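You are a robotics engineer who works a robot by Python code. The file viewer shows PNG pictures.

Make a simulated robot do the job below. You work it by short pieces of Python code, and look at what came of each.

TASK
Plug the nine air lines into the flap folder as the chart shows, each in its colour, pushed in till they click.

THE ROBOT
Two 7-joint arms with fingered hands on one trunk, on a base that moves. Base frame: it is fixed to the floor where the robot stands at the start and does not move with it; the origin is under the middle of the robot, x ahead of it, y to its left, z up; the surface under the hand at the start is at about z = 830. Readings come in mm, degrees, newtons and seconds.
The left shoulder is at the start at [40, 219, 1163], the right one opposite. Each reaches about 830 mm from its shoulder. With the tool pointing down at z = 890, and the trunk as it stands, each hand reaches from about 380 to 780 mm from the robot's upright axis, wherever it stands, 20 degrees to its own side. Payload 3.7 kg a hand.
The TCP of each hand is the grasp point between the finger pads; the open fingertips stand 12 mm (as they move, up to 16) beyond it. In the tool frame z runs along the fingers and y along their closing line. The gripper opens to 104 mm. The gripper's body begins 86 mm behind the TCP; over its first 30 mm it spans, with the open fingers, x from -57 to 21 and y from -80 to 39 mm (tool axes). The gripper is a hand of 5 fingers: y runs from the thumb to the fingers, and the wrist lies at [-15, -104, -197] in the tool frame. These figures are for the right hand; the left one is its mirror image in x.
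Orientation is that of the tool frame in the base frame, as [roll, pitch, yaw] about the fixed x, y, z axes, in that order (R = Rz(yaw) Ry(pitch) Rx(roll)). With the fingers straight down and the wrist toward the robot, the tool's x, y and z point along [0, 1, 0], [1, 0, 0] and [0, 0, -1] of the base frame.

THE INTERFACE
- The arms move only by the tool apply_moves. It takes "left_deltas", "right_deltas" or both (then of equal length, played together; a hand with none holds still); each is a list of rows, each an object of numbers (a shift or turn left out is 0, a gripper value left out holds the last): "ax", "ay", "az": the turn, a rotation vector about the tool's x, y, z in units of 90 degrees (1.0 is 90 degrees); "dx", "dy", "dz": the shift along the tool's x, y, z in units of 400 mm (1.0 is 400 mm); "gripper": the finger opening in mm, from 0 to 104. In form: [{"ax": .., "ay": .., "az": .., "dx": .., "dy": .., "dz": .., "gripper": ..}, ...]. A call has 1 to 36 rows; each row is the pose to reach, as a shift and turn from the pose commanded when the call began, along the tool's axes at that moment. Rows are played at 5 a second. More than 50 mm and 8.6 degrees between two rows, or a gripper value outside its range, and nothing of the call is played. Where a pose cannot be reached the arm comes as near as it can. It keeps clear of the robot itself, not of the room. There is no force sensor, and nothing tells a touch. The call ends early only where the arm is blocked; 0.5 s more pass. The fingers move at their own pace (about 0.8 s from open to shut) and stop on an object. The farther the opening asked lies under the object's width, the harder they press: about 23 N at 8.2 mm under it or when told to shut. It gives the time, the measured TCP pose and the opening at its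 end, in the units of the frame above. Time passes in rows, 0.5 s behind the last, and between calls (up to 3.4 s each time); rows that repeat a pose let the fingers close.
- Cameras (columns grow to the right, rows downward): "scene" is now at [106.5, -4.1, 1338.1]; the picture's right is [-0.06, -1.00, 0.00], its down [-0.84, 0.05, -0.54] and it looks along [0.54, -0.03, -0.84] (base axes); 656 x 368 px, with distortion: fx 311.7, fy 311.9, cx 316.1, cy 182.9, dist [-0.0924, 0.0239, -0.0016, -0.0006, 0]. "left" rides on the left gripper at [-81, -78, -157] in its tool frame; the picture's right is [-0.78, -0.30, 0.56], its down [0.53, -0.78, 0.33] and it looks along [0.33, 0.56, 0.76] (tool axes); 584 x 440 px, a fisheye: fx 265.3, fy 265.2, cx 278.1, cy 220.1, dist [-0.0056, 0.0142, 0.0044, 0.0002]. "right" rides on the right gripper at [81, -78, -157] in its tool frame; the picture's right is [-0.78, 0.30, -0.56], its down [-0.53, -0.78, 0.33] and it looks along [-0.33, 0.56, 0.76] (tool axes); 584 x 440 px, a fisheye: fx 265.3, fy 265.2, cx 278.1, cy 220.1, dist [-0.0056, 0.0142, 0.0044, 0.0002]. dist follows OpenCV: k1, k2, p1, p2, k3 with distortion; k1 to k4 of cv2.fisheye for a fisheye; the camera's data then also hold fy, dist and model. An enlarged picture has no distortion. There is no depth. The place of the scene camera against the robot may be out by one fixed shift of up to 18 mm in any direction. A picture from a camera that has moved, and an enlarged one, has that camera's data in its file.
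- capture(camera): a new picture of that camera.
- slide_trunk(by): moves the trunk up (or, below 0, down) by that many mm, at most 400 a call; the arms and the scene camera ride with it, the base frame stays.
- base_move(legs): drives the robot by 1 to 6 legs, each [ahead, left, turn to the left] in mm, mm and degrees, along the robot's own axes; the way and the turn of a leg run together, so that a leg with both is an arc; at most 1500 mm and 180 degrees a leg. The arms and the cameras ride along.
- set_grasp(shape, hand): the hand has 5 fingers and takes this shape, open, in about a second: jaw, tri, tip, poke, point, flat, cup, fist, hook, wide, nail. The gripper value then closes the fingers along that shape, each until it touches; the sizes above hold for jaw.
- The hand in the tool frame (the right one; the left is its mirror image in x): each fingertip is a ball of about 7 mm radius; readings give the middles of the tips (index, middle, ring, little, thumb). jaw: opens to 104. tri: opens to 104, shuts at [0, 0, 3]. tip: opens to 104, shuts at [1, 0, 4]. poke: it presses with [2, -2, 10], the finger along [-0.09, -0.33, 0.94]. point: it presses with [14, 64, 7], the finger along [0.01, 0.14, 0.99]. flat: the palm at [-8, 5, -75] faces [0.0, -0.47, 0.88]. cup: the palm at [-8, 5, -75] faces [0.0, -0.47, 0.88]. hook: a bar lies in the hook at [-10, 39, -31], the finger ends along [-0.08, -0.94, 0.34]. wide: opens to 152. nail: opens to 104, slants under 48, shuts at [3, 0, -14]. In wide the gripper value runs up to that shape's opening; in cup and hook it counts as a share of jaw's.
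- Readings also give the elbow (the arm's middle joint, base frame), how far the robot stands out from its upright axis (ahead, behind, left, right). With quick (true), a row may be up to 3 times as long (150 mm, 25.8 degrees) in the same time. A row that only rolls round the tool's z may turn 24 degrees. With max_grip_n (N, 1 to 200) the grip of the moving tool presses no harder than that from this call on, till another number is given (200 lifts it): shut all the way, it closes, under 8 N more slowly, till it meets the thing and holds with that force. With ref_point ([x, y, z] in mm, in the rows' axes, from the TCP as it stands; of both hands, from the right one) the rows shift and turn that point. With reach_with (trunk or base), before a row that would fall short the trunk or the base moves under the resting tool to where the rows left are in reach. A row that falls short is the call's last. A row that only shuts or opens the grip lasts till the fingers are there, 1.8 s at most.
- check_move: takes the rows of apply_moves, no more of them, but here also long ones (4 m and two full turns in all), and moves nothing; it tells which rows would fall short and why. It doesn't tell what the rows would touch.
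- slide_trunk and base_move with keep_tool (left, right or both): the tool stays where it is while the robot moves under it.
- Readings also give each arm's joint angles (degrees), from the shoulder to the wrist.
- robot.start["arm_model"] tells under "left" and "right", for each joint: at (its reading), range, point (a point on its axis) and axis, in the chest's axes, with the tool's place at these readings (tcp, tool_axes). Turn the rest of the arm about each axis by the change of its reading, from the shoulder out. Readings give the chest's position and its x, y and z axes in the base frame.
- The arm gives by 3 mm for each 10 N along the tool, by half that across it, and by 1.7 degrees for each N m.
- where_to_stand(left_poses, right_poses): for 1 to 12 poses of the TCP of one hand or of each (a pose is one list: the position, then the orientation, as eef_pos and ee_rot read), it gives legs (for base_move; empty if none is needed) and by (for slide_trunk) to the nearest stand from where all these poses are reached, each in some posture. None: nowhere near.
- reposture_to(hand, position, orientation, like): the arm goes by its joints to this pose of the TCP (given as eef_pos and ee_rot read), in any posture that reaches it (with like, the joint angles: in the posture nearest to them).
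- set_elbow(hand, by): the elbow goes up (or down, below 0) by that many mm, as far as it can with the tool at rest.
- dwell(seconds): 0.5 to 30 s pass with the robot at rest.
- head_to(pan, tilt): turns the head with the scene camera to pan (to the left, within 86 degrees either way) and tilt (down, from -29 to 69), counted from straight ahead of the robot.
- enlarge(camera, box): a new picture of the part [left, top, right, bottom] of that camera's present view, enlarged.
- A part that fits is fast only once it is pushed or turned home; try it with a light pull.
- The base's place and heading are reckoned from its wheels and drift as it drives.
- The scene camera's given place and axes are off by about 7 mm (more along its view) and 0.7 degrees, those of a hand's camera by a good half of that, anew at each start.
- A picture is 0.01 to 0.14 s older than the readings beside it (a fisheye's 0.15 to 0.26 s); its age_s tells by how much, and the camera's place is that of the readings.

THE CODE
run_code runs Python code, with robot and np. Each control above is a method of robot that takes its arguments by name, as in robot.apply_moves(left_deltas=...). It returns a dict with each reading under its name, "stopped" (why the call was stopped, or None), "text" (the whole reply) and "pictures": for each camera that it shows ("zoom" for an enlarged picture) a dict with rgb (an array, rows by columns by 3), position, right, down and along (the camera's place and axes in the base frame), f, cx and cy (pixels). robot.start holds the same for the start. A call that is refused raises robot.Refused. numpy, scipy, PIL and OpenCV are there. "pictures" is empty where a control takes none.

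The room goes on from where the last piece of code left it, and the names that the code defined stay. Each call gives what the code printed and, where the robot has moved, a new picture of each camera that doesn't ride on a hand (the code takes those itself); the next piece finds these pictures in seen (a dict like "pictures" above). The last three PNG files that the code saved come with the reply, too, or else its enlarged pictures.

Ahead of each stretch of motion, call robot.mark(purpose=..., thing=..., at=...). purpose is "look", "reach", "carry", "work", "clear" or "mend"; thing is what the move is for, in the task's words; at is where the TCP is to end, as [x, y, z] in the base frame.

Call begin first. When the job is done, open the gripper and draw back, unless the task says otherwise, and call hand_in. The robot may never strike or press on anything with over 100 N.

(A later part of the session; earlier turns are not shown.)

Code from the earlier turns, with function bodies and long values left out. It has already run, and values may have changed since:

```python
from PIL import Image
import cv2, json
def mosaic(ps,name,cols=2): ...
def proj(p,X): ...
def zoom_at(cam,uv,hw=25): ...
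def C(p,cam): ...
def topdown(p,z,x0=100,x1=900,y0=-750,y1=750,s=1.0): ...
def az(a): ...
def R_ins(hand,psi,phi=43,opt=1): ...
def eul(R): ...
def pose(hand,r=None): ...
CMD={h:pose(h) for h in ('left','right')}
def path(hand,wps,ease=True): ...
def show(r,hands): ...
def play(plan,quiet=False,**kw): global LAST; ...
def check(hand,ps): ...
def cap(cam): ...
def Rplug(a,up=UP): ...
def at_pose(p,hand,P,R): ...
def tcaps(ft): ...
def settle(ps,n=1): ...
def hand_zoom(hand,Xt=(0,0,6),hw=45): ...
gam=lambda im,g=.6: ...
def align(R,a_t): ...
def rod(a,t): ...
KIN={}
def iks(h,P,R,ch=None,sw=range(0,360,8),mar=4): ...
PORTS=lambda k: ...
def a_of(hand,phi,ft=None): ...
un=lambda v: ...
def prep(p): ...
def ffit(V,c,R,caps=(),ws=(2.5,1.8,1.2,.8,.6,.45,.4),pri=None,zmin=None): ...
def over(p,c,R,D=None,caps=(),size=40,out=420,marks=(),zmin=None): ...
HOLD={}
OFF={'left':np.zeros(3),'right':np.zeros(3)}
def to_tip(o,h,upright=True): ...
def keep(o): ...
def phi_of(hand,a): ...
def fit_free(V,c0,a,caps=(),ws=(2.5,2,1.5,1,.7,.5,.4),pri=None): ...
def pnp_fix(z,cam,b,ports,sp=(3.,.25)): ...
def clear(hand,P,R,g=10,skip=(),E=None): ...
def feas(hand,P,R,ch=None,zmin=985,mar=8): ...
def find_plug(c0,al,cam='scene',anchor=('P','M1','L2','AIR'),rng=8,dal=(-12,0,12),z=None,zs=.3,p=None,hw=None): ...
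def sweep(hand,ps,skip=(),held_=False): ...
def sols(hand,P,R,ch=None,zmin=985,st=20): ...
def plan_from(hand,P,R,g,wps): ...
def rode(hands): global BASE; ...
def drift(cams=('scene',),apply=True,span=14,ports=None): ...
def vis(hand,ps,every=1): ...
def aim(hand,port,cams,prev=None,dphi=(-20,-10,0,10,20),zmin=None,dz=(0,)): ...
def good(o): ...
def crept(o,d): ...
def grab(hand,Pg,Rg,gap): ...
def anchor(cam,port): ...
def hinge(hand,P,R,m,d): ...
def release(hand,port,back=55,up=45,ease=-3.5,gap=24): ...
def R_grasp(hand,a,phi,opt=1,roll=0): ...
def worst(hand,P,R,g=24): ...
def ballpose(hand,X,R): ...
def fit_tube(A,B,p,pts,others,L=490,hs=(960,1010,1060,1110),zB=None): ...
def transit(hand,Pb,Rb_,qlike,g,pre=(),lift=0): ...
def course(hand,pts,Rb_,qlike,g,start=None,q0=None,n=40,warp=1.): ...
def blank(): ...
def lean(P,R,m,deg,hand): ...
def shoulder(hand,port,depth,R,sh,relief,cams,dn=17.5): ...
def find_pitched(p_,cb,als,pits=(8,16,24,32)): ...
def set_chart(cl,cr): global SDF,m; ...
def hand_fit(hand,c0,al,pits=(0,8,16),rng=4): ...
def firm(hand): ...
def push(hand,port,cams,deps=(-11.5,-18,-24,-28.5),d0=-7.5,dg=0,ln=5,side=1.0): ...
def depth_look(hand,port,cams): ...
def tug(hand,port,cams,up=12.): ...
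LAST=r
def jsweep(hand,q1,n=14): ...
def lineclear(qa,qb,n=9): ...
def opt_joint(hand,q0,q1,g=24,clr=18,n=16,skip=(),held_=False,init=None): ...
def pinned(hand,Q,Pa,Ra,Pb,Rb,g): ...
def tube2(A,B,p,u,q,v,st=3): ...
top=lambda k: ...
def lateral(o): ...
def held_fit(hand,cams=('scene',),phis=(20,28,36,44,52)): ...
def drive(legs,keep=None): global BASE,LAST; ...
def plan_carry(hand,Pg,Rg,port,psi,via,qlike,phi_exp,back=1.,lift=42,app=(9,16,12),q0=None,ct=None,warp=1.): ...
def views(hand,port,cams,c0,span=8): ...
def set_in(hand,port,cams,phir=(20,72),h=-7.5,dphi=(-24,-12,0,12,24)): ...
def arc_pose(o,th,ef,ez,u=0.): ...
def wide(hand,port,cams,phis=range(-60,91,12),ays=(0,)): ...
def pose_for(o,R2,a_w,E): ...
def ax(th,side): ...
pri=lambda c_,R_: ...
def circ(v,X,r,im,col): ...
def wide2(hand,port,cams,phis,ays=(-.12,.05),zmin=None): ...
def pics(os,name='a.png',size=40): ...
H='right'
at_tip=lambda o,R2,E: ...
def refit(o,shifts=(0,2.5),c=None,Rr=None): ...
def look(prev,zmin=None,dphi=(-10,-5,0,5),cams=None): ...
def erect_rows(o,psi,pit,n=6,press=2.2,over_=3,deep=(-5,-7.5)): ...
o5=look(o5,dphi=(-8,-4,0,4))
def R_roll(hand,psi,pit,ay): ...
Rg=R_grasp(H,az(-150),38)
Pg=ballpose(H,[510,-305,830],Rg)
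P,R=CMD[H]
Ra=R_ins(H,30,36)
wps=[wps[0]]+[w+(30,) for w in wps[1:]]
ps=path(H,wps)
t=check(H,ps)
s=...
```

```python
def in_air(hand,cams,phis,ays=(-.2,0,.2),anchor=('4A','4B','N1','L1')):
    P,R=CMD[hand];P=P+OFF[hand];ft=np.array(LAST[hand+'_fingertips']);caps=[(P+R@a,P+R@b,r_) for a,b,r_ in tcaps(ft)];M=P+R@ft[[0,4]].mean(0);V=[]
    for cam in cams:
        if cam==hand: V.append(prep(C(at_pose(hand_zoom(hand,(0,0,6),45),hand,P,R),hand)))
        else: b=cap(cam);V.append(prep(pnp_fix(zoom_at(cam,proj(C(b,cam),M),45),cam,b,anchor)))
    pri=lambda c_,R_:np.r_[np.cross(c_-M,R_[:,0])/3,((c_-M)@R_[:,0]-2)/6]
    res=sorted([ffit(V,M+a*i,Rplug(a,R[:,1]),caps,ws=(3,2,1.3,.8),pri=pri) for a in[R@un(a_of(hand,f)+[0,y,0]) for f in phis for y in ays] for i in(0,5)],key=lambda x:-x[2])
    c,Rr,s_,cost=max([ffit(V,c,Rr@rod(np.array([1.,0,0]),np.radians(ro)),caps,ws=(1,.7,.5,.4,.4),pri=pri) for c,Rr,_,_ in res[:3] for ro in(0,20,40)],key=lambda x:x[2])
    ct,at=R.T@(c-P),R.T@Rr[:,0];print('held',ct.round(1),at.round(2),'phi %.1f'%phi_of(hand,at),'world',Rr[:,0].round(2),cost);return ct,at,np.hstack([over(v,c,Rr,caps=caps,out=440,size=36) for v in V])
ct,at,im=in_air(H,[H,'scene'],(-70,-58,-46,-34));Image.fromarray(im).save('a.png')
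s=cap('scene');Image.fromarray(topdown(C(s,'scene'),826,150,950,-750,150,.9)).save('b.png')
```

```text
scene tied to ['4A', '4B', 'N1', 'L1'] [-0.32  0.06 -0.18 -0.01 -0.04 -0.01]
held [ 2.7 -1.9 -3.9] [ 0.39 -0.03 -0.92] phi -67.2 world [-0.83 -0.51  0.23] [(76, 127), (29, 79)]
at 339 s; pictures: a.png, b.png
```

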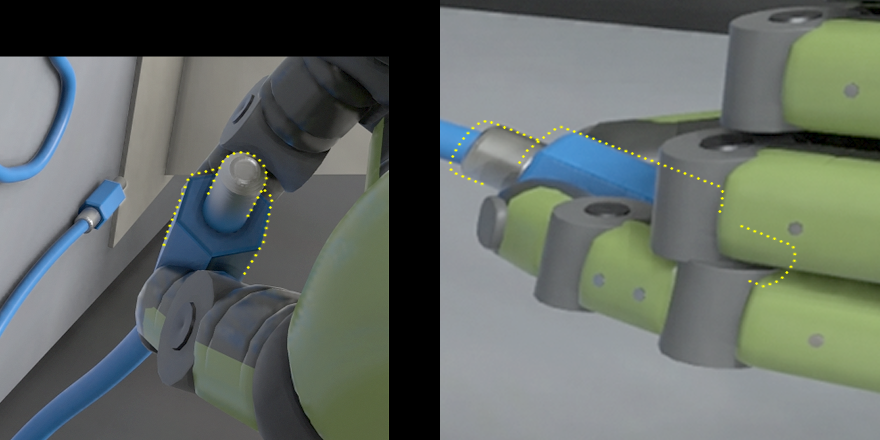

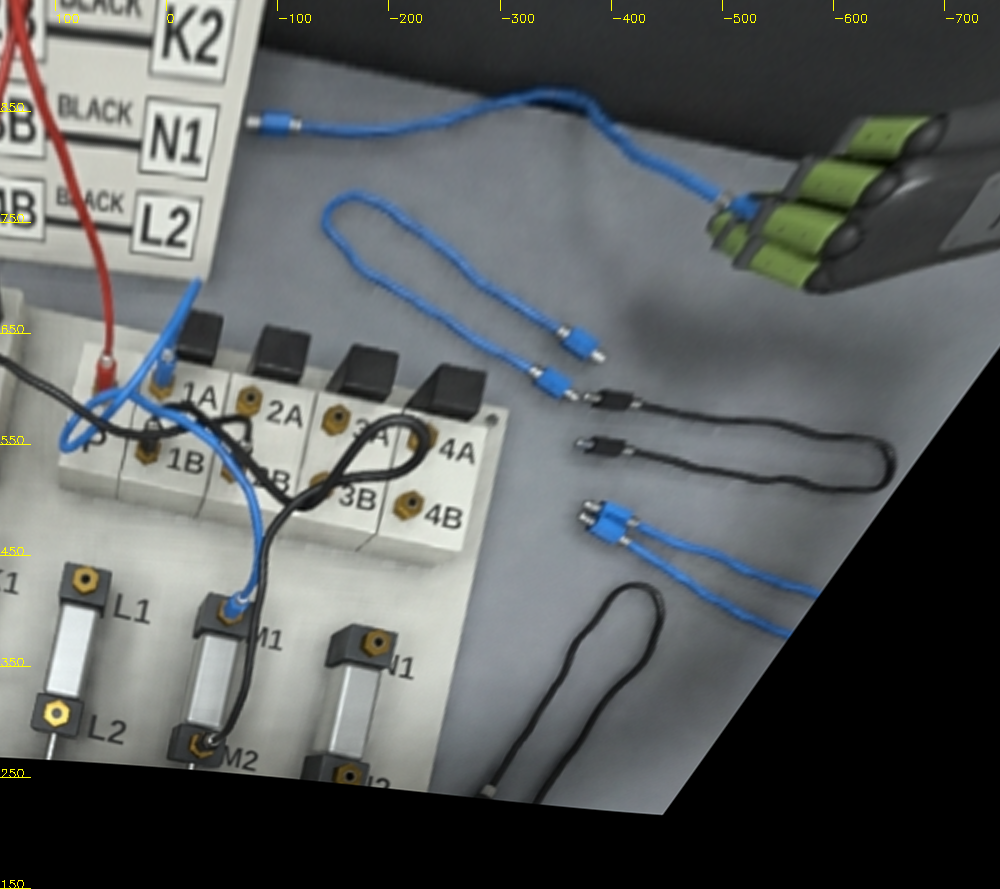

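```python
HOLD[H]=(np.array([2,-2,-1.]),a_of(H,-62))
for X in([430,-315,830],[460,-320,830],[490,-320,830]):
  for al in(-155,-168,180):
    Rl=R_ins(H,al+180,44);Pl=ballpose(H,np.array(X)+[0,0,3],Rl);sl=[s_ for s_ in feas(H,Pl,Rl,zmin=960,mar=6) if s_[0][5]<0]
    Rg=R_grasp(H,az(al),38);Pg=ballpose(H,X,Rg);sol=[s_ for s_ in feas(H,Pg,Rg,zmin=960,mar=5) if s_[0][5]<0]
    print(X,al,'lay',len(sl),np.round(clear(H,Pl+OFF[H],Rl,24)[::2],0),sl[len(sl)//2][0].round() if sl else '','pick',len(sol),np.round(clear(H,Pg+OFF[H],Rg,24)[::2],0),min(sol,key=lambda s_:-s_[0][5])[0].round() if sol else '')
print(KIN[H]['rg']);blank()
```

```text
[430, -315, 830] -155 lay 12 [ 15. 237.] [ 107.   39.  140.   96. -115.  -85.  115.] pick 8 [ 10. 193.] [  93.    6.  140.   71. -145.  -89. -154.]
[430, -315, 830] -168 lay 17 [ 15. 232.] [ -59.  130.  -38.  104. -116.  -70.  119.] pick 9 [ 15. 214.] [  92.   56. -140.   68.  144.  -91.  -99.]
[430, -315, 830] 180 lay 21 [ 15. 224.] [ 120.   49.  140.  111. -103.  -71.  115.] pick 10 [ 15. 222.] [  92.   60. -140.   67.  149.  -88.  -95.]
[460, -320, 830] -155 lay 11 [ 15. 243.] [ 101.   32.  138.   92. -107.  -93.  118.] pick 9 [  9. 202.] [  91.    9.  141.   60. -146.  -94. -150.]
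[460, -320, 830] -168 lay 13 [ 15. 235.] [ 107.   37.  140.  100. -102.  -85.  119.] pick 8 [ 14. 220.] [  87.   52. -133.   57.  144.  -96. -101.]
[460, -320, 830] 180 lay 15 [ 15. 227.] [ -46.  121.  -36.  108. -116.  -54.  126.] pick 8 [ 15. 223.] [  86.   56. -133.   57.  150.  -93.  -96.]
[490, -320, 830] -155 lay 10 [ 15. 240.] [ 101.   31.  140.   88. -106.  -93.  123.] pick 7 [ 11. 209.] [  87.   41. -141.   49.  145. -100. -112.]
[490, -320, 830] -168 lay 12 [ 15. 234.] [ -57.  127.  -28.   97. -122.  -63.  132.] pick 6 [ 12. 218.] [  86.   44. -140.   45.  152. -100. -106.]
[490, -320, 830] 180 lay 13 [ 15. 228.] [ -56.  129.  -31.  105. -107.  -61.  126.] pick 6 [ 15. 223.] [  85.   47. -140.   45.  158.  -97. -100.]
[[ -66.  170.]
 [ -23.  147.]
 [-147.  147.]
 [   2.  144.]
 [-164.  164.]
 [-115.  115.]
 [-172.  172.]]
at 339 s; pictures: a.png
```

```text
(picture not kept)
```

```python
for X in([440,-320,833],[480,-325,833]):
  for psi in(0,12,25,40):
    row=[]
    for pit in(40,50,60,70,80):
        Rl=R_ins(H,psi,pit);Pl=ballpose(H,X,Rl);sl=[s_ for s_ in iks(H,Pl,Rl,sw=range(0,360,6),mar=4) if s_[0][5]<0 and s_[0][4]>40 and s_[0][6]<0 and s_[1][2]>930 and s_[0][2]<60]
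        row.append('%d:%d'%(pit,len(sl))+(' E%d-%d'%(min(s_[1][2] for s_ in sl),max(s_[1][2] for s_ in sl)) if sl else ''))
    print(X,psi,row)
Rl=R_ins(H,15,60);Pl=ballpose(H,[460,-322,833],Rl);sols(H,Pl,Rl,zmin=900,st=15);blank()
```

```text
[440, -320, 833] 0 ['40:14 E943-1122', '50:19 E939-1183', '60:22 E937-1203', '70:18 E937-1238', '80:17 E940-1250']
[440, -320, 833] 12 ['40:13 E938-1109', '50:17 E937-1172', '60:18 E938-1212', '70:16 E940-1231', '80:16 E957-1245']
[440, -320, 833] 25 ['40:11 E938-1078', '50:14 E939-1161', '60:15 E955-1220', '70:15 E973-1239', '80:15 E992-1253']
[440, -320, 833] 40 ['40:5 E969-1034', '50:9 E972-1115', '60:12 E990-1195', '70:14 E1009-1245', '80:13 E1029-1260']
[480, -325, 833] 0 ['40:9 E937-1091', '50:14 E936-1173', '60:14 E937-1194', '70:16 E941-1228', '80:16 E946-1224']
[480, -325, 833] 12 ['40:11 E936-1119', '50:14 E938-1181', '60:15 E941-1203', '70:16 E945-1221', '80:15 E964-1233']
[480, -325, 833] 25 ['40:10 E940-1090', '50:14 E931-1152', '60:16 E946-1209', '70:14 E978-1227', '80:14 E997-1239']
[480, -325, 833] 40 ['40:5 E973-1032', '50:9 E976-1108', '60:11 E994-1168', '70:12 E1013-1231', '80:12 E1032-1245']
   [ -15.   43.   33.   98.   92. -100. -123.] [ 132. -343.  955.]
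   [ -23.   52.   29.   98.  101.  -88. -125.] [ 116. -376.  998.]
   [ -32.   62.   26.   98.  111.  -77. -128.] [ 112. -404. 1047.]
   [ -45.   71.   27.   98.  122.  -66. -134.] [ 121. -424. 1099.]
   [ 110.   99. -138.   98.  136.  -57. -142.] [ 142. -435. 1150.]
   [  92.   15.  124.   98.  -91. -102.  132.] [ 477. -218. 1179.]
   [  26.   97.  -65.   98.  152.  -50. -154.] [ 173. -438. 1198.]
   [ 101.   21.  131.   98. -100.  -90.  133.] [ 461. -251. 1222.]
   [ 110.   29.  138.   98. -110.  -79.  136.] [ 433. -287. 1256.]
   [ -45.  124.  -28.   98. -149.  -51.  161.] [ 306. -389. 1284.]
   [ -54.  133.  -31.   98. -133.  -59.  149.] [ 353. -359. 1288.]
   [-15.  43.  33.  98. -88. 100.  57.] [ 132. -343.  955.]
   [-23.  52.  29.  98. -79.  88.  55.] [ 116. -376.  998.]
   [-32.  62.  26.  98. -69.  77.  52.] [ 112. -404. 1047.]
   [-45.  71.  27.  98. -58.  66.  46.] [ 121. -424. 1099.]
   [ 110.   99. -138.   98.  -44.   57.   38.] [ 142. -435. 1150.]
   [ 92.  15. 124.  98.  89. 102. -48.] [ 477. -218. 1179.]
   [ 26.  97. -65.  98. -28.  50.  26.] [ 173. -438. 1198.]
   [101.  21. 131.  98.  80.  90. -47.] [ 461. -251. 1222.]
   [-20. 104. -31.  98.  -9.  47.  11.] [ 213. -430. 1237.]
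   [110.  29. 138.  98.  70.  79. -44.] [ 433. -287. 1256.]
   [-35. 114. -26.  98.  12.  47.  -5.] [ 258. -414. 1267.]
   [-45. 124. -28.  98.  31.  51. -19.] [ 306. -389. 1284.]
   [-54. 133. -31.  98.  47.  59. -31.] [ 353. -359. 1288.]
at 339 s; pictures: a.png
```

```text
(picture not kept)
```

```python
XL=np.array([452,-320,834.]);Rl=R_ins(H,12,46);Pl=ballpose(H,XL,Rl)
wps=[w+(34,) for w in course(H,[[605,-462,932],[530,-440,905],Pl+[12,-12,30]],Rl,[-23,52,29,98,101,-88,-125],0)]+[(Pl+[0,0,8],Rl,0,14),(Pl,Rl,0,7)]
ps=path(H,wps);t=check(H,ps);print(len(ps),t);sweep(H,ps,held_=True)
if 'every row' in t:
    robot.mark(purpose='mend',thing='blue air line plug, laid down to regrip',at=list(Pl))
    play({H:ps});print(LAST['right_fingertips'])
    s=cap('scene');z1=hand_zoom(H,(0,0,6),60);z2=zoom_at('scene',proj(C(s,'scene'),XL),50)
    Image.fromarray(np.hstack([cv2.resize(gam(z1['rgb'],.7),(700,527)),cv2.resize(z2['rgb'],(940,527))])).save('a.png');Image.fromarray(topdown(C(s,'scene'),826,150,950,-750,150,.9)).save('b.png')
```

```text
q [  51.   61.  -34.   41.  124. -100. -162.] -> [ -28.   46.   40.  101.  106.  -85. -134.]
13 right hand would fall short: row 2, 3, 4 (row 2: joint 7 at its end (1 is at the shoulder); short by 32.0 mm and 2.0 degrees; another posture of the arm reaches the last pose; with reach_with the robot looks for a place from which the rows are in reach)
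right 
hard  99 99 99 99 89 79 70 61 52 43 32 22 16
plugs 99 99 99 99 99 99 99 99 99 99 99 99 99
arch  99 99 99 99 99 99 99 99 99 99 99 99 99
tips  99 99 99 99 99 99 99 99 99 99 99 99 99
at 339 s; pictures: scene
```

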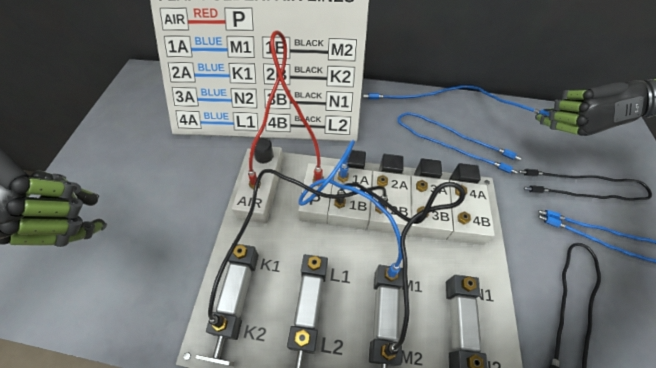

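```python
wps=[([622,-425,945],R_ins(H,16,42),0,30),([592,-462,935],R_ins(H,6,46),0,30),([550,-455,918],R_ins(H,5,46),0,34),([505,-405,893],R_ins(H,8,46),0,36),(Pl+[12,-14,30],Rl,0,34),(Pl+[0,0,8],Rl,0,14),(Pl,Rl,0,7)]
ps=path(H,wps);t=check(H,ps);print(len(ps),t);sweep(H,ps,held_=True)
if 'every row' in t:
    robot.mark(purpose='mend',thing='blue air line plug, laid down to regrip',at=list(Pl))
    play({H:ps});print(LAST['right_fingertips'])
    s=cap('scene');z1=hand_zoom(H,(0,0,6),60);z2=zoom_at('scene',proj(C(s,'scene'),XL),50)
    Image.fromarray(np.hstack([cv2.resize(gam(z1['rgb'],.7),(700,527)),cv2.resize(z2['rgb'],(940,527))])).save('a.png');Image.fromarray(topdown(C(s,'scene'),826,150,950,-750,150,.9)).save('b.png')
```

```text
13 every row is in reach
right 
hard  99 99 99 99 99 87 75 64 53 43 32 23 16
plugs 99 99 99 99 99 99 99 99 99 99 99 99 99
arch  99 99 99 99 99 99 99 99 99 99 99 99 99
tips  99 99 99 99 99 99 99 99 99 99 99 99 99
right t 343.5 pos [ 448.3 -319.8  835.3] err [0.56 2.44 0.6 ] rot err 0.63 gap 10.7 q [  74.  102. -115.  102.  161.  -45. -172.] elbow [125.6, -432.7, 1176.7] chest z 1174.9
[[1.9, 8.3, 2.8], [-8.2, -1.9, -59.6], [-26.2, -4.0, -66.2], [-37.4, -5.3, -71.1], [2.5, -10.8, 1.4]]
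at 344 s; pictures: scene, a.png, b.png
```

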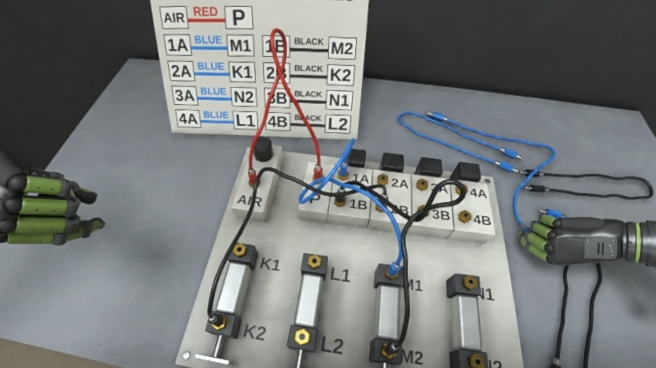

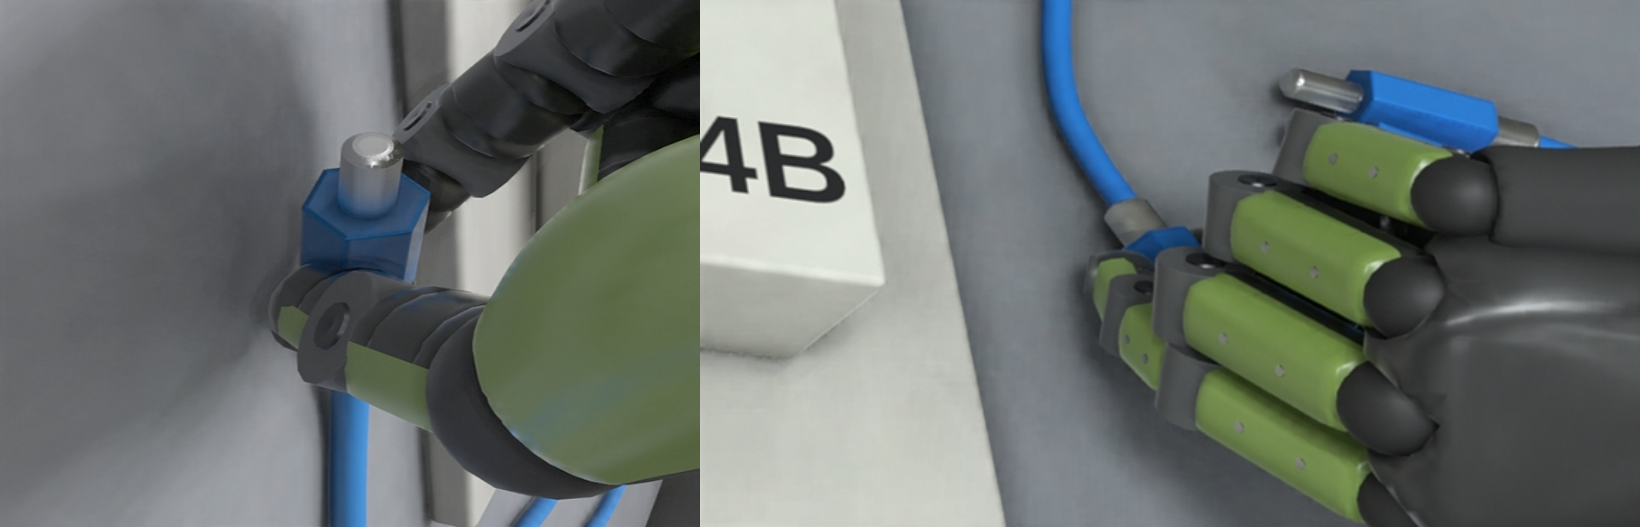

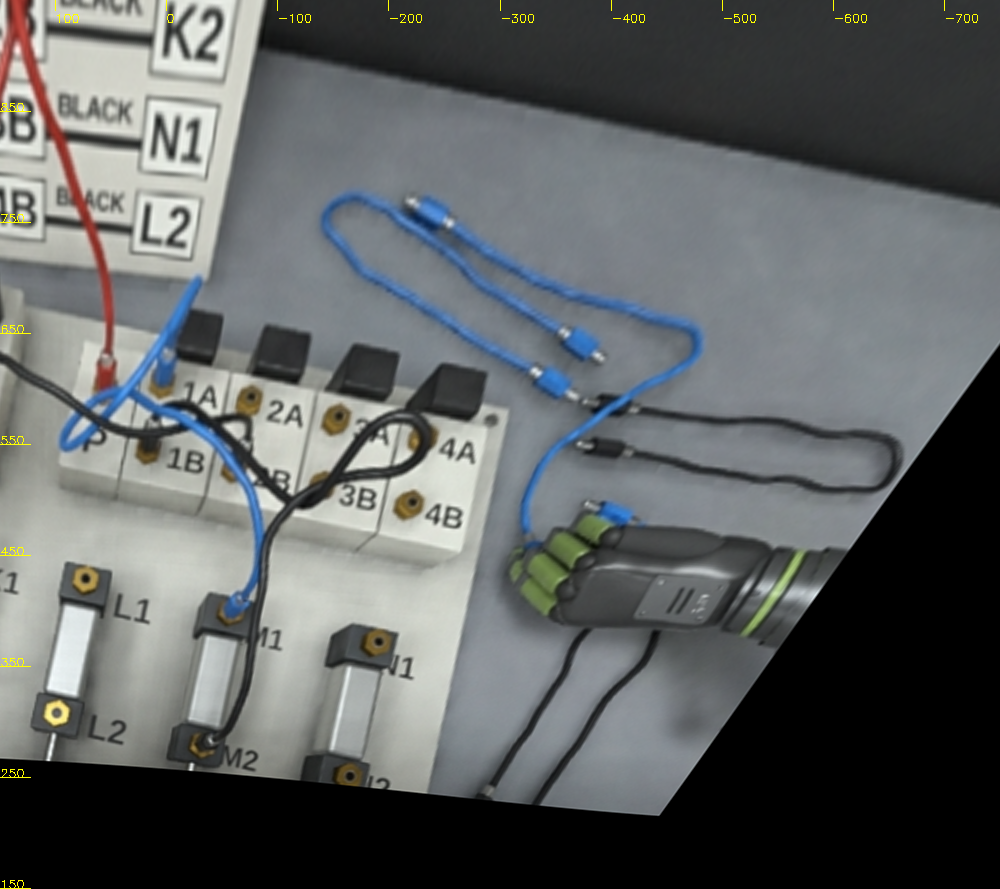

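```python
P,R=CMD[H];P1=P+[0,0,-1.5];R2=R_ins(H,5,80);P2=ballpose(H,XL+[0,0,30],R2)
ps=[(P1,R,14.),(P1,R,28.),(P1,R,28.)]+plan_from(H,P1,R,28.,[(ballpose(H,XL+[0,0,16],R_ins(H,10,54)),R_ins(H,10,54),28.,14),(P2,R2,26.)])
t=check(H,ps);print(len(ps),t)
if 'every row' in t:
    robot.mark(purpose='mend',thing='blue air line plug, regrip',at=list(P2))
    play({H:ps})
    s=cap('scene');z1=hand_zoom(H,(0,0,30),70);z2=zoom_at('scene',proj(C(s,'scene'),XL),50)
    Image.fromarray(np.hstack([cv2.resize(gam(z1['rgb'],.7),(700,527)),cv2.resize(z2['rgb'],(940,527))])).save('a.png');Image.fromarray(topdown(C(s,'scene'),826,150,950,-750,150,.9)).save('b.png')
```

```text
8 every row is in reach
right 
right t 348.0 pos [ 450.5 -321.7  866.1] err [0.95 0.1  0.52] rot err 0.47 gap 26.6 q [  73.   94.  -95.  101.  128.  -64. -109.] elbow [168.5, -434.9, 1172.1] chest z 1171.8
at 348 s; pictures: scene, a.png, b.png
```

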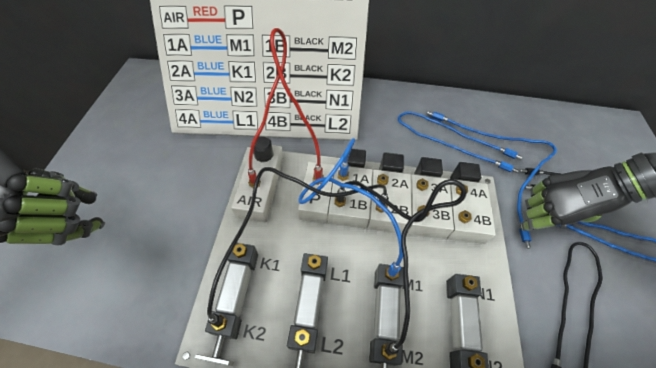

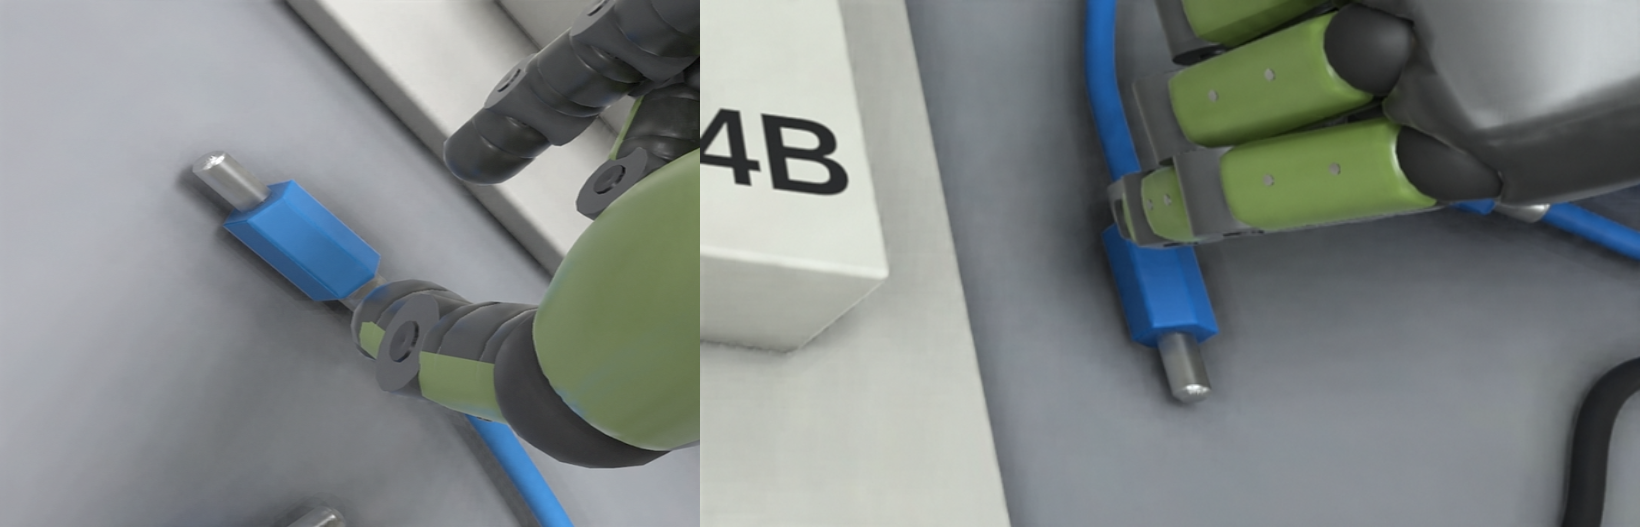

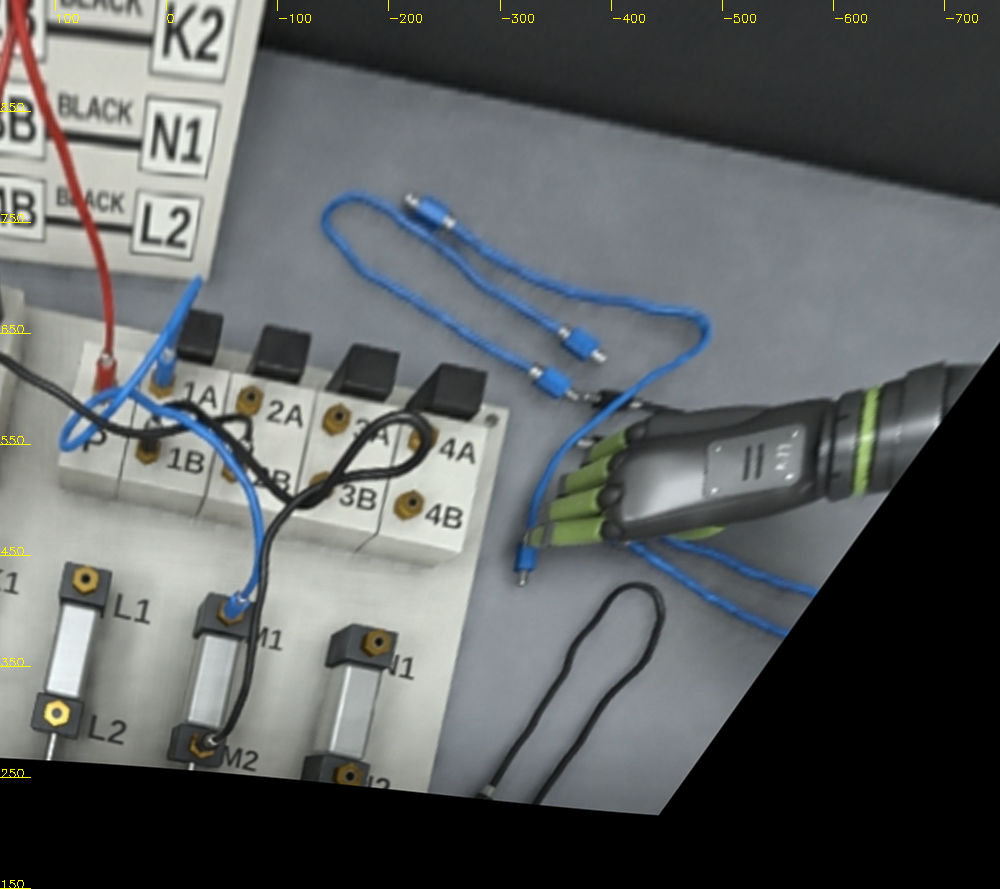

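```python
c,Rr,im0,p_=find_plug([446,-319],174,anchor=('4A','4B','N1','L1'),rng=4,dal=(-6,0,6))
c2,Rr2,im1=hand_fit(H,c,eul(Rr)[2],pits=(0,),rng=3)
al=eul(Rr)[2];cg=np.r_[(c[:2]+c2[:2])/2,830.1]
Rg=R_grasp(H,az(al),34);Pg=ballpose(H,cg-az(al)*1.,Rg)
ps=path(H,[(Pg+[0,0,18],Rg,26.)]);t=check(H,ps+[(Pg,Rg,26.)]);print(len(ps),t);sweep(H,ps)
if 'every row' in t:
    robot.mark(purpose='reach',thing='blue air line plug for port 2A',at=list(Pg))
    play({H:ps});c3,Rr3,im2=hand_fit(H,cg,al,pits=(0,),rng=3)
    mosaic([cv2.resize(i,(440,440)) for i in(im0,im1,im2)],'a.png',3)
```

```text
scene tied to ['4A', '4B', 'N1', 'L1'] [-0.18  0.05 -0.2   0.   -0.03 -0.02]
plug [ 447.7 -320.3  830.1] az 171.0 pitch 0.7 [(80, 112)]
plug seen [ 449.  -320.3  829.8] [ 29.6   0.2 171.1] [(148, 189)] from the pinch (tool) [ 8.9 -0.1 33.1]
6 every row is in reach
right 
hard  49 47 43 40 37 33
plugs 99 99 99 99 99 99
arch  99 99 99 99 99 99
tips  99 99 99 99 99 99
right t 350.2 pos [ 449.8 -324.3  849.9] err [ 0.22 -1.8   0.74] rot err 0.52 gap 26.9 q [ 72.  70. -98.  68. 135. -93. -81.] elbow [290.9, -411.0, 1134.1] chest z 1175.9
plug seen [ 449.4 -321.4  829.8] [ 30.7   0.9 171.3] [(129, 167)] from the pinch (tool) [-10.4  -0.9  15. ]
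at 350 s; pictures: scene, a.png
```

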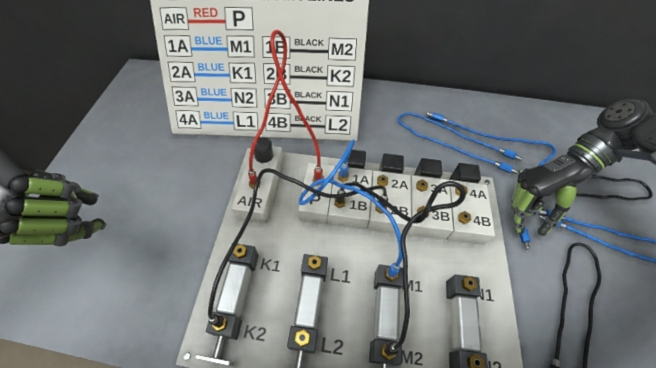

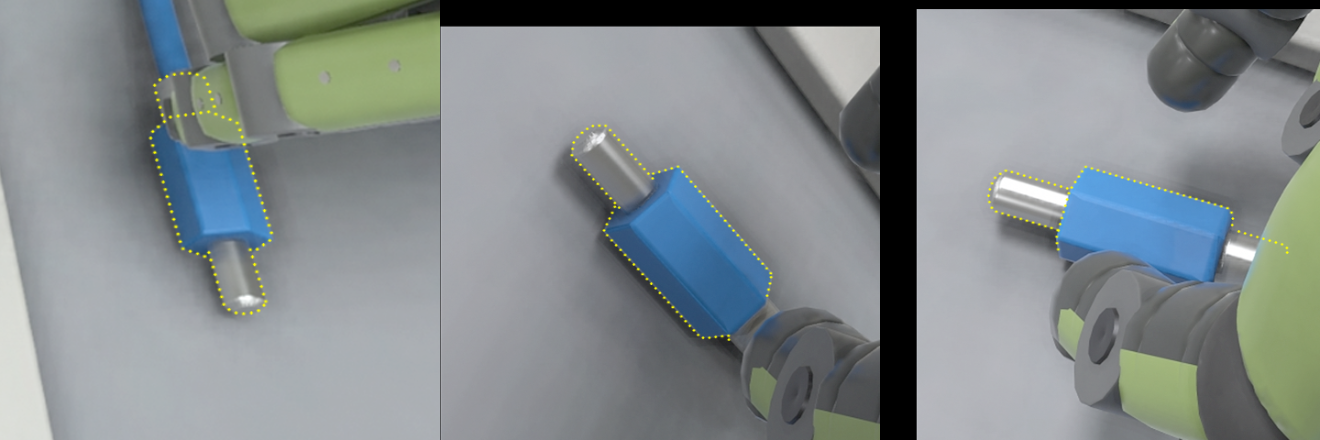

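```python
cg=np.r_[c3[:2],830.0];Pg=ballpose(H,cg-az(al)*1.,Rg)
CMD_=CMD[H];CMD[H]=(Pg,Rg)
try: cps,ok=plan_carry(H,Pg,Rg,'2A',73,[[490,-295,930],[535,-215,985],[556,-115,965]],[48,46,-50,85,125,-92,-155],38,app=(2,-8,14),lift=np.array([6,0,40.]))
finally: CMD[H]=CMD_
print(check(H,[(Pg,Rg,0)]+cps))
for p in cps: print(p[0].round(),(p[1]@HOLD[H][1]).round(2))
blank()
```

```text
q [  76.   70. -101.   68.  135.  -95.  -79.] -> [  50.   52.  -51.   89.  127.  -92. -150.]
20 every row is in reach
right 
hard  27 54 58 63 76 86 90 94 96 98 99 99 95 86 77 67 54 46 38 38
plugs 99 99 99 99 99 99 99 99 99 99 99 99 99 99 82 61 41 32 26 26
arch  99 99 99 99 99 99 99 99 99 99 99 99 99 99 86 64 43 34 27 27
tips  99 99 99 99 99 99 99 99 99 99 99 99 99 96 76 58 39 32 28 28
every row is in reach
right 
[ 451. -324.  843.] [-0.99  0.16 -0.07]
[ 456. -324.  870.] [-0.99  0.16 -0.07]
[ 466. -317.  889.] [-0.99  0.07 -0.14]
[ 476. -309.  906.] [-0.98 -0.01 -0.21]
[ 486. -299.  924.] [-0.95 -0.08 -0.29]
[ 496. -288.  940.] [-0.92 -0.14 -0.38]
[ 506. -274.  955.] [-0.87 -0.19 -0.46]
[ 515. -258.  967.] [-0.81 -0.23 -0.54]
[ 525. -240.  977.] [-0.74 -0.25 -0.62]
[ 533. -220.  984.] [-0.67 -0.27 -0.7 ]
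[ 540. -199.  987.] [-0.58 -0.26 -0.77]
[ 547. -178.  985.] [-0.5  -0.25 -0.83]
[ 552. -156.  981.] [-0.4  -0.22 -0.89]
[ 555. -134.  974.] [-0.31 -0.18 -0.93]
[ 556. -113.  964.] [-0.21 -0.13 -0.97]
[555. -93. 953.] [-0.11 -0.08 -0.99]
[553. -74. 940.] [-0.01 -0.01 -1.  ]
[551. -68. 932.] [-0.  0. -1.]
[550. -64. 925.] [ 0.  0. -1.]
[550. -64. 925.] [ 0.  0. -1.]
at 350 s; pictures: scene, a.png
```

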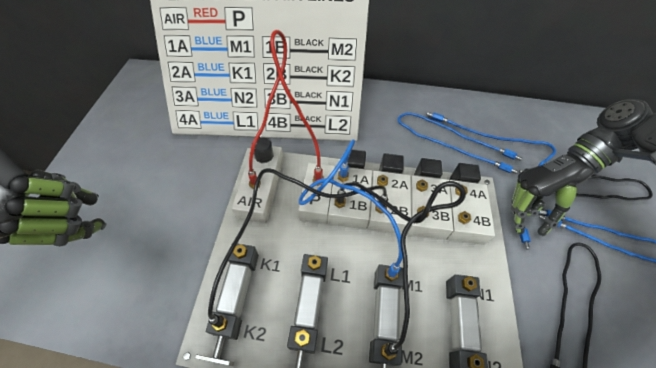

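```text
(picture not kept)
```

```python
def set_in2(hand,port,cams,phir=(20,72),h=-7.5,dphi=(-24,-12,0,12,24),minroom=2):
    o=aim(hand,port,cams,dphi=dphi);out=[o]
    if not good(o) or not phir[0]<o['phi']<phir[1]: print('NOT LANDED');return out
    rate=0.
    for k in range(3):
        keep(o);Pa,Ra=to_tip(crept(o,rate*.9),3.5);cl=clear(hand,Pa+OFF[hand]-[0,0,14],Ra)[0]
        if cl<minroom: print('NOT LANDED, room',cl);return out
        r=play({hand:settle(path(hand,[(Pa,Ra,0,8)]))},quiet=True)
        if r['stopped'] or np.linalg.norm(pose(hand)[0]-Pa)>7: print('NOT LANDED, short');show(r,[hand]);return out
        o2=look(o,dphi=np.array([-10,-5,0,5,10])+rate*1.4,cams=cams);out.append(o2)
        if not good(o2): print('NOT LANDED');return out
        rate=np.clip((o2['phi']-o['phi'])/(o2['t']-o['t']),-8,8);o=o2
        if np.linalg.norm(o2['tip'][:2])<7 and -o2['Rr'][2,0]>.975: break
    else: print('NOT LANDED, restless');return out
    keep(o2);d=rate*1.0;o3=crept(o2,d if abs(d)>1 else 0);print('rate %.1f'%rate)
    Pa,Ra=to_tip(o3,min(o2['tip'][2],3.),upright=False);Pb=to_tip(o3,h,upright=False)[0];e=np.linalg.norm((Pa-CMD[hand][0])[:2])
    ps=[(Pa,Ra,0)]*(2 if e>1.5 else 1)+[(Pa+(Pb-Pa)*t,Ra,0) for t in(.3,.65,1)]
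    play({hand:ps});o4=aim(hand,port,cams,prev=o2,zmin=PORTS(port)[2],dz=(0,3.5,7));out.append(o4);return out
okg=grab(H,Pg,Rg,26.)
if okg:
    robot.mark(purpose='carry',thing='blue air line plug to port 2A',at=list(cps[-1][0]-[0,0,19]))
    play({H:cps});out=set_in2(H,'2A',[H,'scene']);pics(out,size=32)
else: Image.fromarray(hand_zoom(H)['rgb']).save('a.png')
```

```text
right t 352.2 pos [ 450.9 -322.8  833.3] err [0.29 0.79 2.24] rot err 0.28 gap 9.1 q [ 69.  69. -98.  65. 135. -92. -83.] elbow [297.6, -406.2, 1128.9] chest z 1175.9
tips [  0.4   8.7   4.6   1.4 -14.    3.9]
right t 356.4 pos [552.8 -64.  925.4] err [ 2.46 -0.03  0.58] rot err 0.35 gap 0.0 q [  67.   56.  -78.   89.  138.  -81. -158.] elbow [350.5, -374.4, 1099.2] chest z 1174.0
t 356.4 tip [-2.3 -4.4 12.3] tilt 11.7 phi 26.4 ct [ 0.5 -1.1  5. ] ay -0.02 [(17, 159), (20, 57)] q [0.64 0.83] sh [-1.4 -0.1  0.2] tips [ 1.7  1.9  4.7 -3.3 -7.7  3.2] (3.2+0.3 s)
NOT LANDED
at 357 s; pictures: scene, a.png
```

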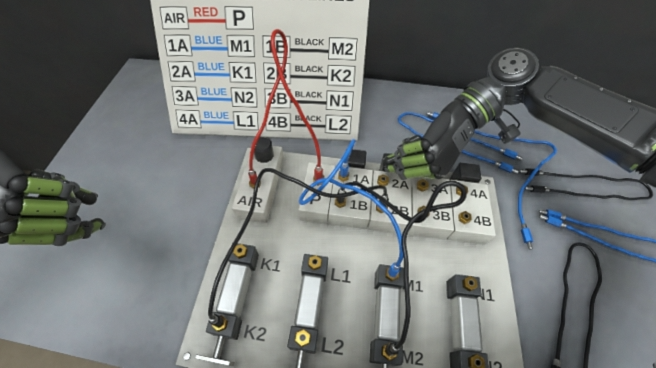

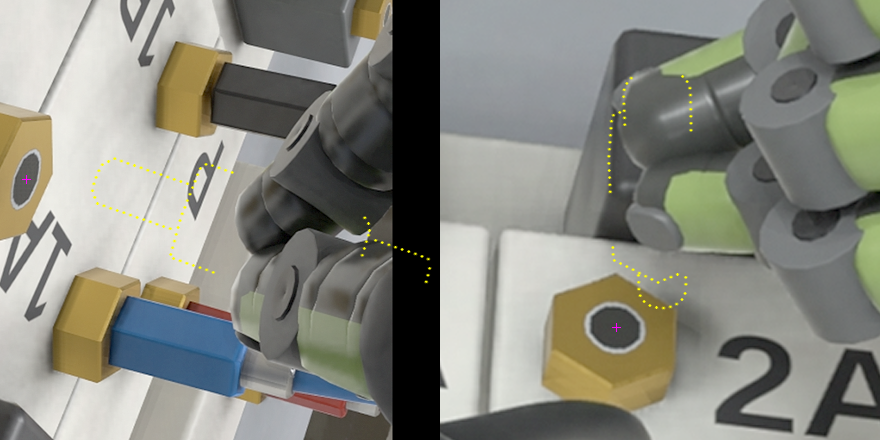

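```python
c,Rr,im0,p_=find_plug([446,-320],171,anchor=('4A','4B','N1','L1'),rng=4,dal=(-6,0,6))
al=eul(Rr)[2];Rg=R_grasp(H,az(al),34);Pg=ballpose(H,np.r_[c[:2],830]-az(al)*1.,Rg)
wps=course(H,[[556,-120,950],[520,-235,945],Pg+[6,0,42]],Rg,[76,70,-101,68,135,-95,-79],26.)+[(Pg+[0,0,16],Rg,26.,16)]
ps=path(H,wps);t=check(H,ps);print(len(ps),t);sweep(H,ps)
if 'every row' in t:
    robot.mark(purpose='mend',thing='blue air line plug for port 2A',at=list(Pg))
    play({H:ps});c3,Rr3,im2=hand_fit(H,c,al,pits=(0,),rng=3)
    P,R=CMD[H];P=P+OFF[H];ft=np.array(LAST[H+'_fingertips']);caps=[(P+R@a,P+R@b,r_) for a,b,r_ in tcaps(ft)]
    ph=prep(C(at_pose(hand_zoom(H,R.T@(c-P),40),H,P,R),H));r_=fit_free([ph],c3,Rr3[:,0],caps,ws=(1.2,.8,.5,.4));print('free depth',r_[0].round(1),r_[3])
    b=cap('scene');v=prep(pnp_fix(zoom_at('scene',proj(C(b,'scene'),c+[0,0,10]),36),'scene',b,('4A','4B','N1','L1')));im=np.ascontiguousarray(gam(v['rgb'],.7))
    for i in(0,4): circ(v,P+R@ft[i],7,im,(255,0,0))
    im3=np.ascontiguousarray(gam(ph['rgb'],.7))
    for i in(0,4): circ(ph,P+R@ft[i],7,im3,(255,0,0))
    Image.fromarray(np.hstack([cv2.resize(im,(1070,600)),cv2.resize(im3,(796,600))])).save('a.png');print(ft[[0,4]])
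```

```text
scene tied to ['4A', '4B', 'N1', 'L1'] [-0.2  -0.02 -0.15 -0.   -0.03 -0.01]
plug [ 446.8 -323.6  830.1] az 172.8 pitch -0.2 [(106, 115)]
q [  65.   56.  -76.   89.  138.  -82. -158.] -> [  77.   70. -102.   68.  135.  -96.  -80.]
17 every row is in reach
right 
hard  48 54 61 65 68 67 65 63 66 69 66 59 54 52 56 46 31
plugs 34 53 71 88 99 99 99 99 99 99 99 99 99 99 99 99 99
arch  38 58 77 94 99 99 99 99 99 99 99 99 99 99 99 99 99
tips  32 51 69 87 99 99 99 99 99 99 99 99 99 99 99 99 99
right t 364.0 pos [ 450.8 -323.5  847.1] err [2.82 2.22 0.04] rot err 0.09 gap 27.1 q [ 67.  70. -92.  67. 131. -95. -82.] elbow [293.4, -409.8, 1127.6] chest z 1176.7
plug seen [ 449.3 -324.   830. ] [ 30.9   0.7 172.9] [(135, 179)] from the pinch (tool) [-10.3  -0.1  12.4]
free depth [ 449.4 -323.8  829.4] [(134, 203)]
scene tied to ['4A', '4B', 'N1', 'L1'] [-0.35  0.06 -0.27 -0.01 -0.04 -0.02]
[[  0.   20.3   4.3]
 [  0.5 -21.1   3.8]]
at 364 s; pictures: scene, a.png
```

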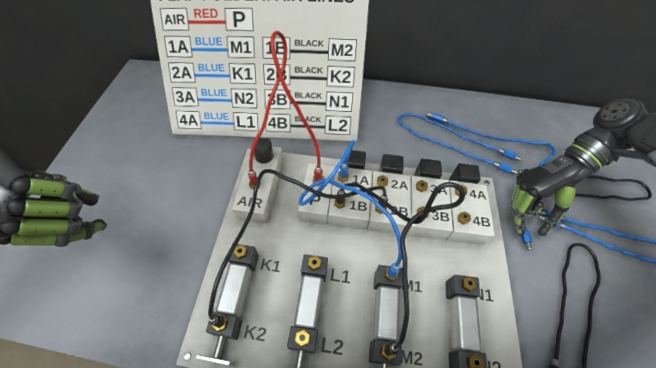

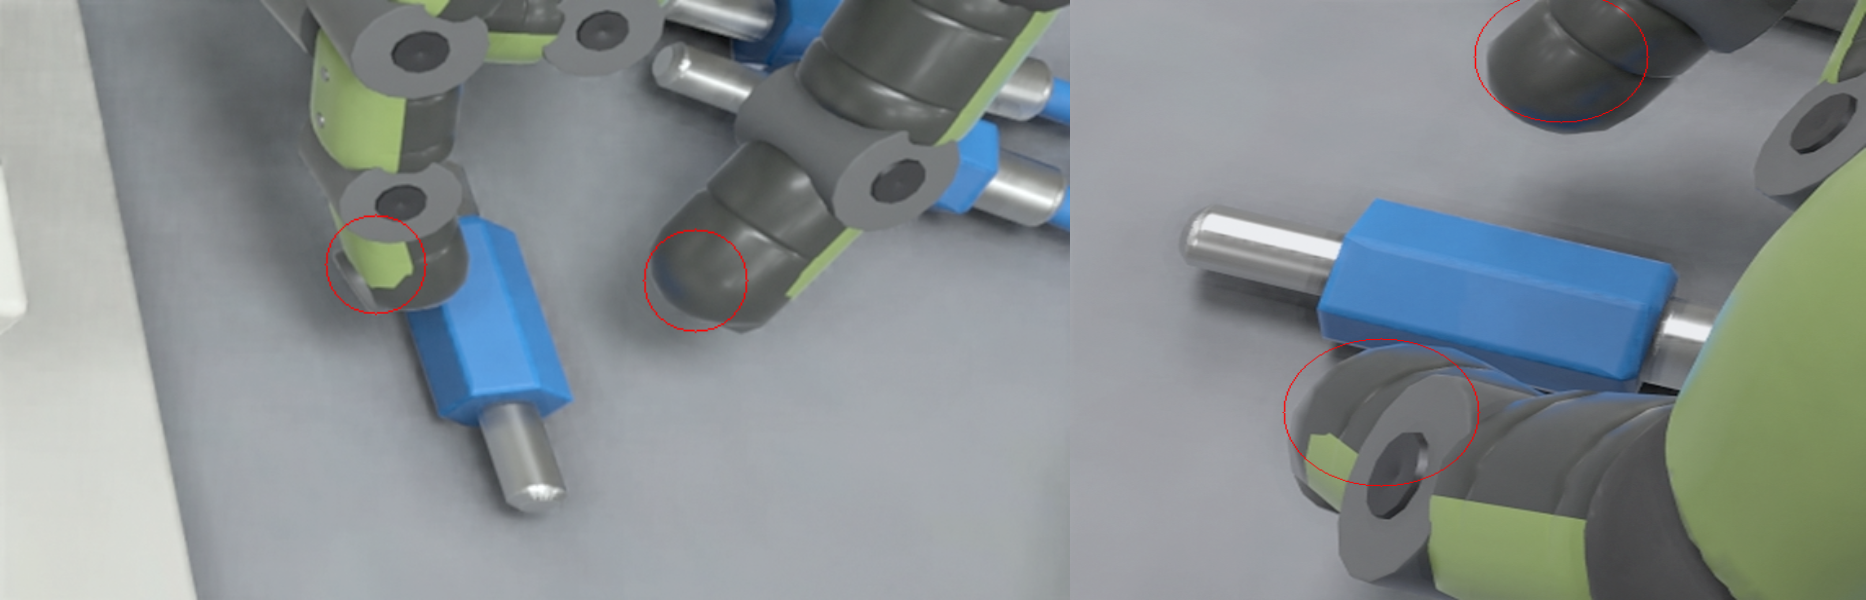

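```python
cg=np.array([448.6,-322.9,827.0]);Pg=ballpose(H,cg-az(al)*1.,Rg)
CMD_=CMD[H];CMD[H]=(Pg,Rg)
try: cps,ok=plan_carry(H,Pg,Rg,'2A',73,[[490,-295,930],[535,-215,985],[556,-115,965]],[48,46,-50,85,125,-92,-155],36,app=(2,-8,14),lift=np.array([6,0,40.]))
finally: CMD[H]=CMD_
robot.mark(purpose='reach',thing='blue air line plug for port 2A',at=list(Pg))
okg=grab(H,Pg,Rg,26.);out=None
if okg and ok:
    robot.mark(purpose='carry',thing='blue air line plug to port 2A',at=list(cps[-1][0]-[0,0,19]))
    play({H:cps[:2]})
    if firm(H):
        play({H:cps[2:]});out=set_in2(H,'2A',[H,'scene']);pics(out,size=32)
if not out: Image.fromarray(hand_zoom(H)['rgb']).save('a.png')
```

```text
q [ 69.  70. -91.  67. 131. -97. -79.] -> [  49.   52.  -50.   88.  128.  -92. -152.]
20 every row is in reach
right 
hard  24 51 57 62 75 86 90 94 95 98 99 98 95 86 76 66 53 45 38 38
plugs 99 99 99 99 99 99 99 99 99 99 99 99 99 99 82 61 41 32 26 26
arch  99 99 99 99 99 99 99 99 99 99 99 99 99 99 86 64 43 34 27 27
tips  99 99 99 99 99 99 99 99 99 99 99 99 99 96 76 58 39 32 28 28
right t 365.7 pos [ 452.1 -322.9  832.2] err [2.3  2.11 4.14] rot err 0.37 gap 10.4 q [ 69.  68. -98.  65. 134. -93. -84.] elbow [301.8, -406.0, 1121.7] chest z 1174.2
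tips [  1.6  11.8   5.2   1.  -15.2   3.9]
right t 366.6 pos [ 456.  -325.1  869. ] err [ 0.35 -0.09  1.64] rot err 0.10 gap 2.4 q [ 73.  70. -95.  68. 133. -97. -79.] elbow [292.7, -410.9, 1134.3] chest z 1172.5
tips [ 2.   3.1  2.8 -0.5 -7.3  0.6]
at 367 s; pictures: scene, a.png
```

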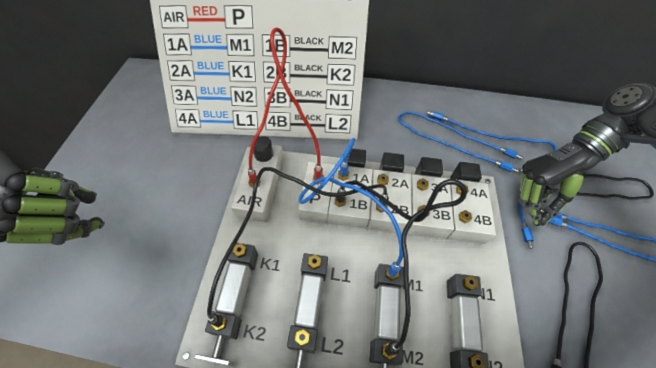

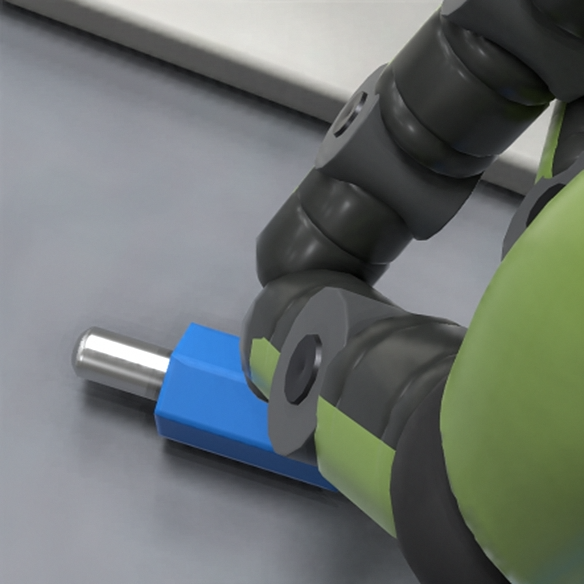

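```python
c,Rr,im0,p_=find_plug([446,-323],172,anchor=('4A','4B','N1','L1'),rng=4,dal=(-6,0,6))
al=eul(Rr)[2];Rg=R_grasp(H,az(al),42);cg=np.r_[c[:2]+[1.8,.6],829.0];Pg=ballpose(H,cg-az(al)*1.,Rg)
ps=path(H,[(Pg+[0,0,20],Rg,24.,10),(Pg+[0,0,8],Rg,24.,12),(Pg,Rg,24.,4)]);t=check(H,ps);print(len(ps),t,clear(H,Pg+OFF[H],Rg,24))
def two(name,X,hw=26):
    P,R=CMD[H];z1=hand_zoom(H,(0,0,6),36);b=cap('scene');z2=zoom_at('scene',proj(C(b,'scene'),X),55 if hw is None else hw)
    return np.hstack([cv2.resize(gam(z1['rgb'],.6),(640,482)),cv2.resize(gam(z2['rgb'],.7),(860,482))])
if 'every row' in t:
    robot.mark(purpose='mend',thing='blue air line plug for port 2A',at=list(Pg))
    play({H:ps+[ps[-1]]});i1=two('',c);print(LAST[H+'_fingertips'])
    play({H:[(Pg,Rg,0)]*2},max_grip_n=10);i2=two('',c);print(LAST[H+'_fingertips'])
    Image.fromarray(np.vstack([i1,i2])).save('a.png')
```

```text
scene tied to ['4B', 'N1', 'L1'] [-0.17  0.09 -0.24 -0.01 -0.03 -0.03]
plug [ 446.8 -323.9  830.1] az 172.6 pitch -0.5 [(102, 115)]
5 every row is in reach
right  (np.float64(12.261058807373047), np.float64(222.20353222164658), np.float64(231.23758217888752), 0)
right t 368.0 pos [ 451.6 -323.9  831.8] err [1.39 1.59 2.02] rot err 0.23 gap 22.4 q [  67.   62.  -97.   55.  134. -101.  -82.] elbow [323.9, -392.1, 1106.0] chest z 1172.6
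[[0.1, 18.3, 4.4], [-8.5, -3.0, -48.4], [-24.8, -7.7, -54.5], [-36.8, -7.8, -61.9], [0.0, -20.5, 2.8]]
right t 369.1 pos [ 451.2 -324.   831.7] err [0.99 1.49 1.92] rot err 0.23 gap 9.0 q [  67.   62.  -97.   55.  134. -101.  -82.] elbow [323.9, -392.1, 1106.0] chest z 1172.5
[[0.9, 11.4, 3.8], [-8.4, -3.9, -49.3], [-24.4, -6.5, -57.2], [-35.6, -7.7, -63.1], [1.1, -13.0, 2.8]]
at 369 s; pictures: scene, a.png
```

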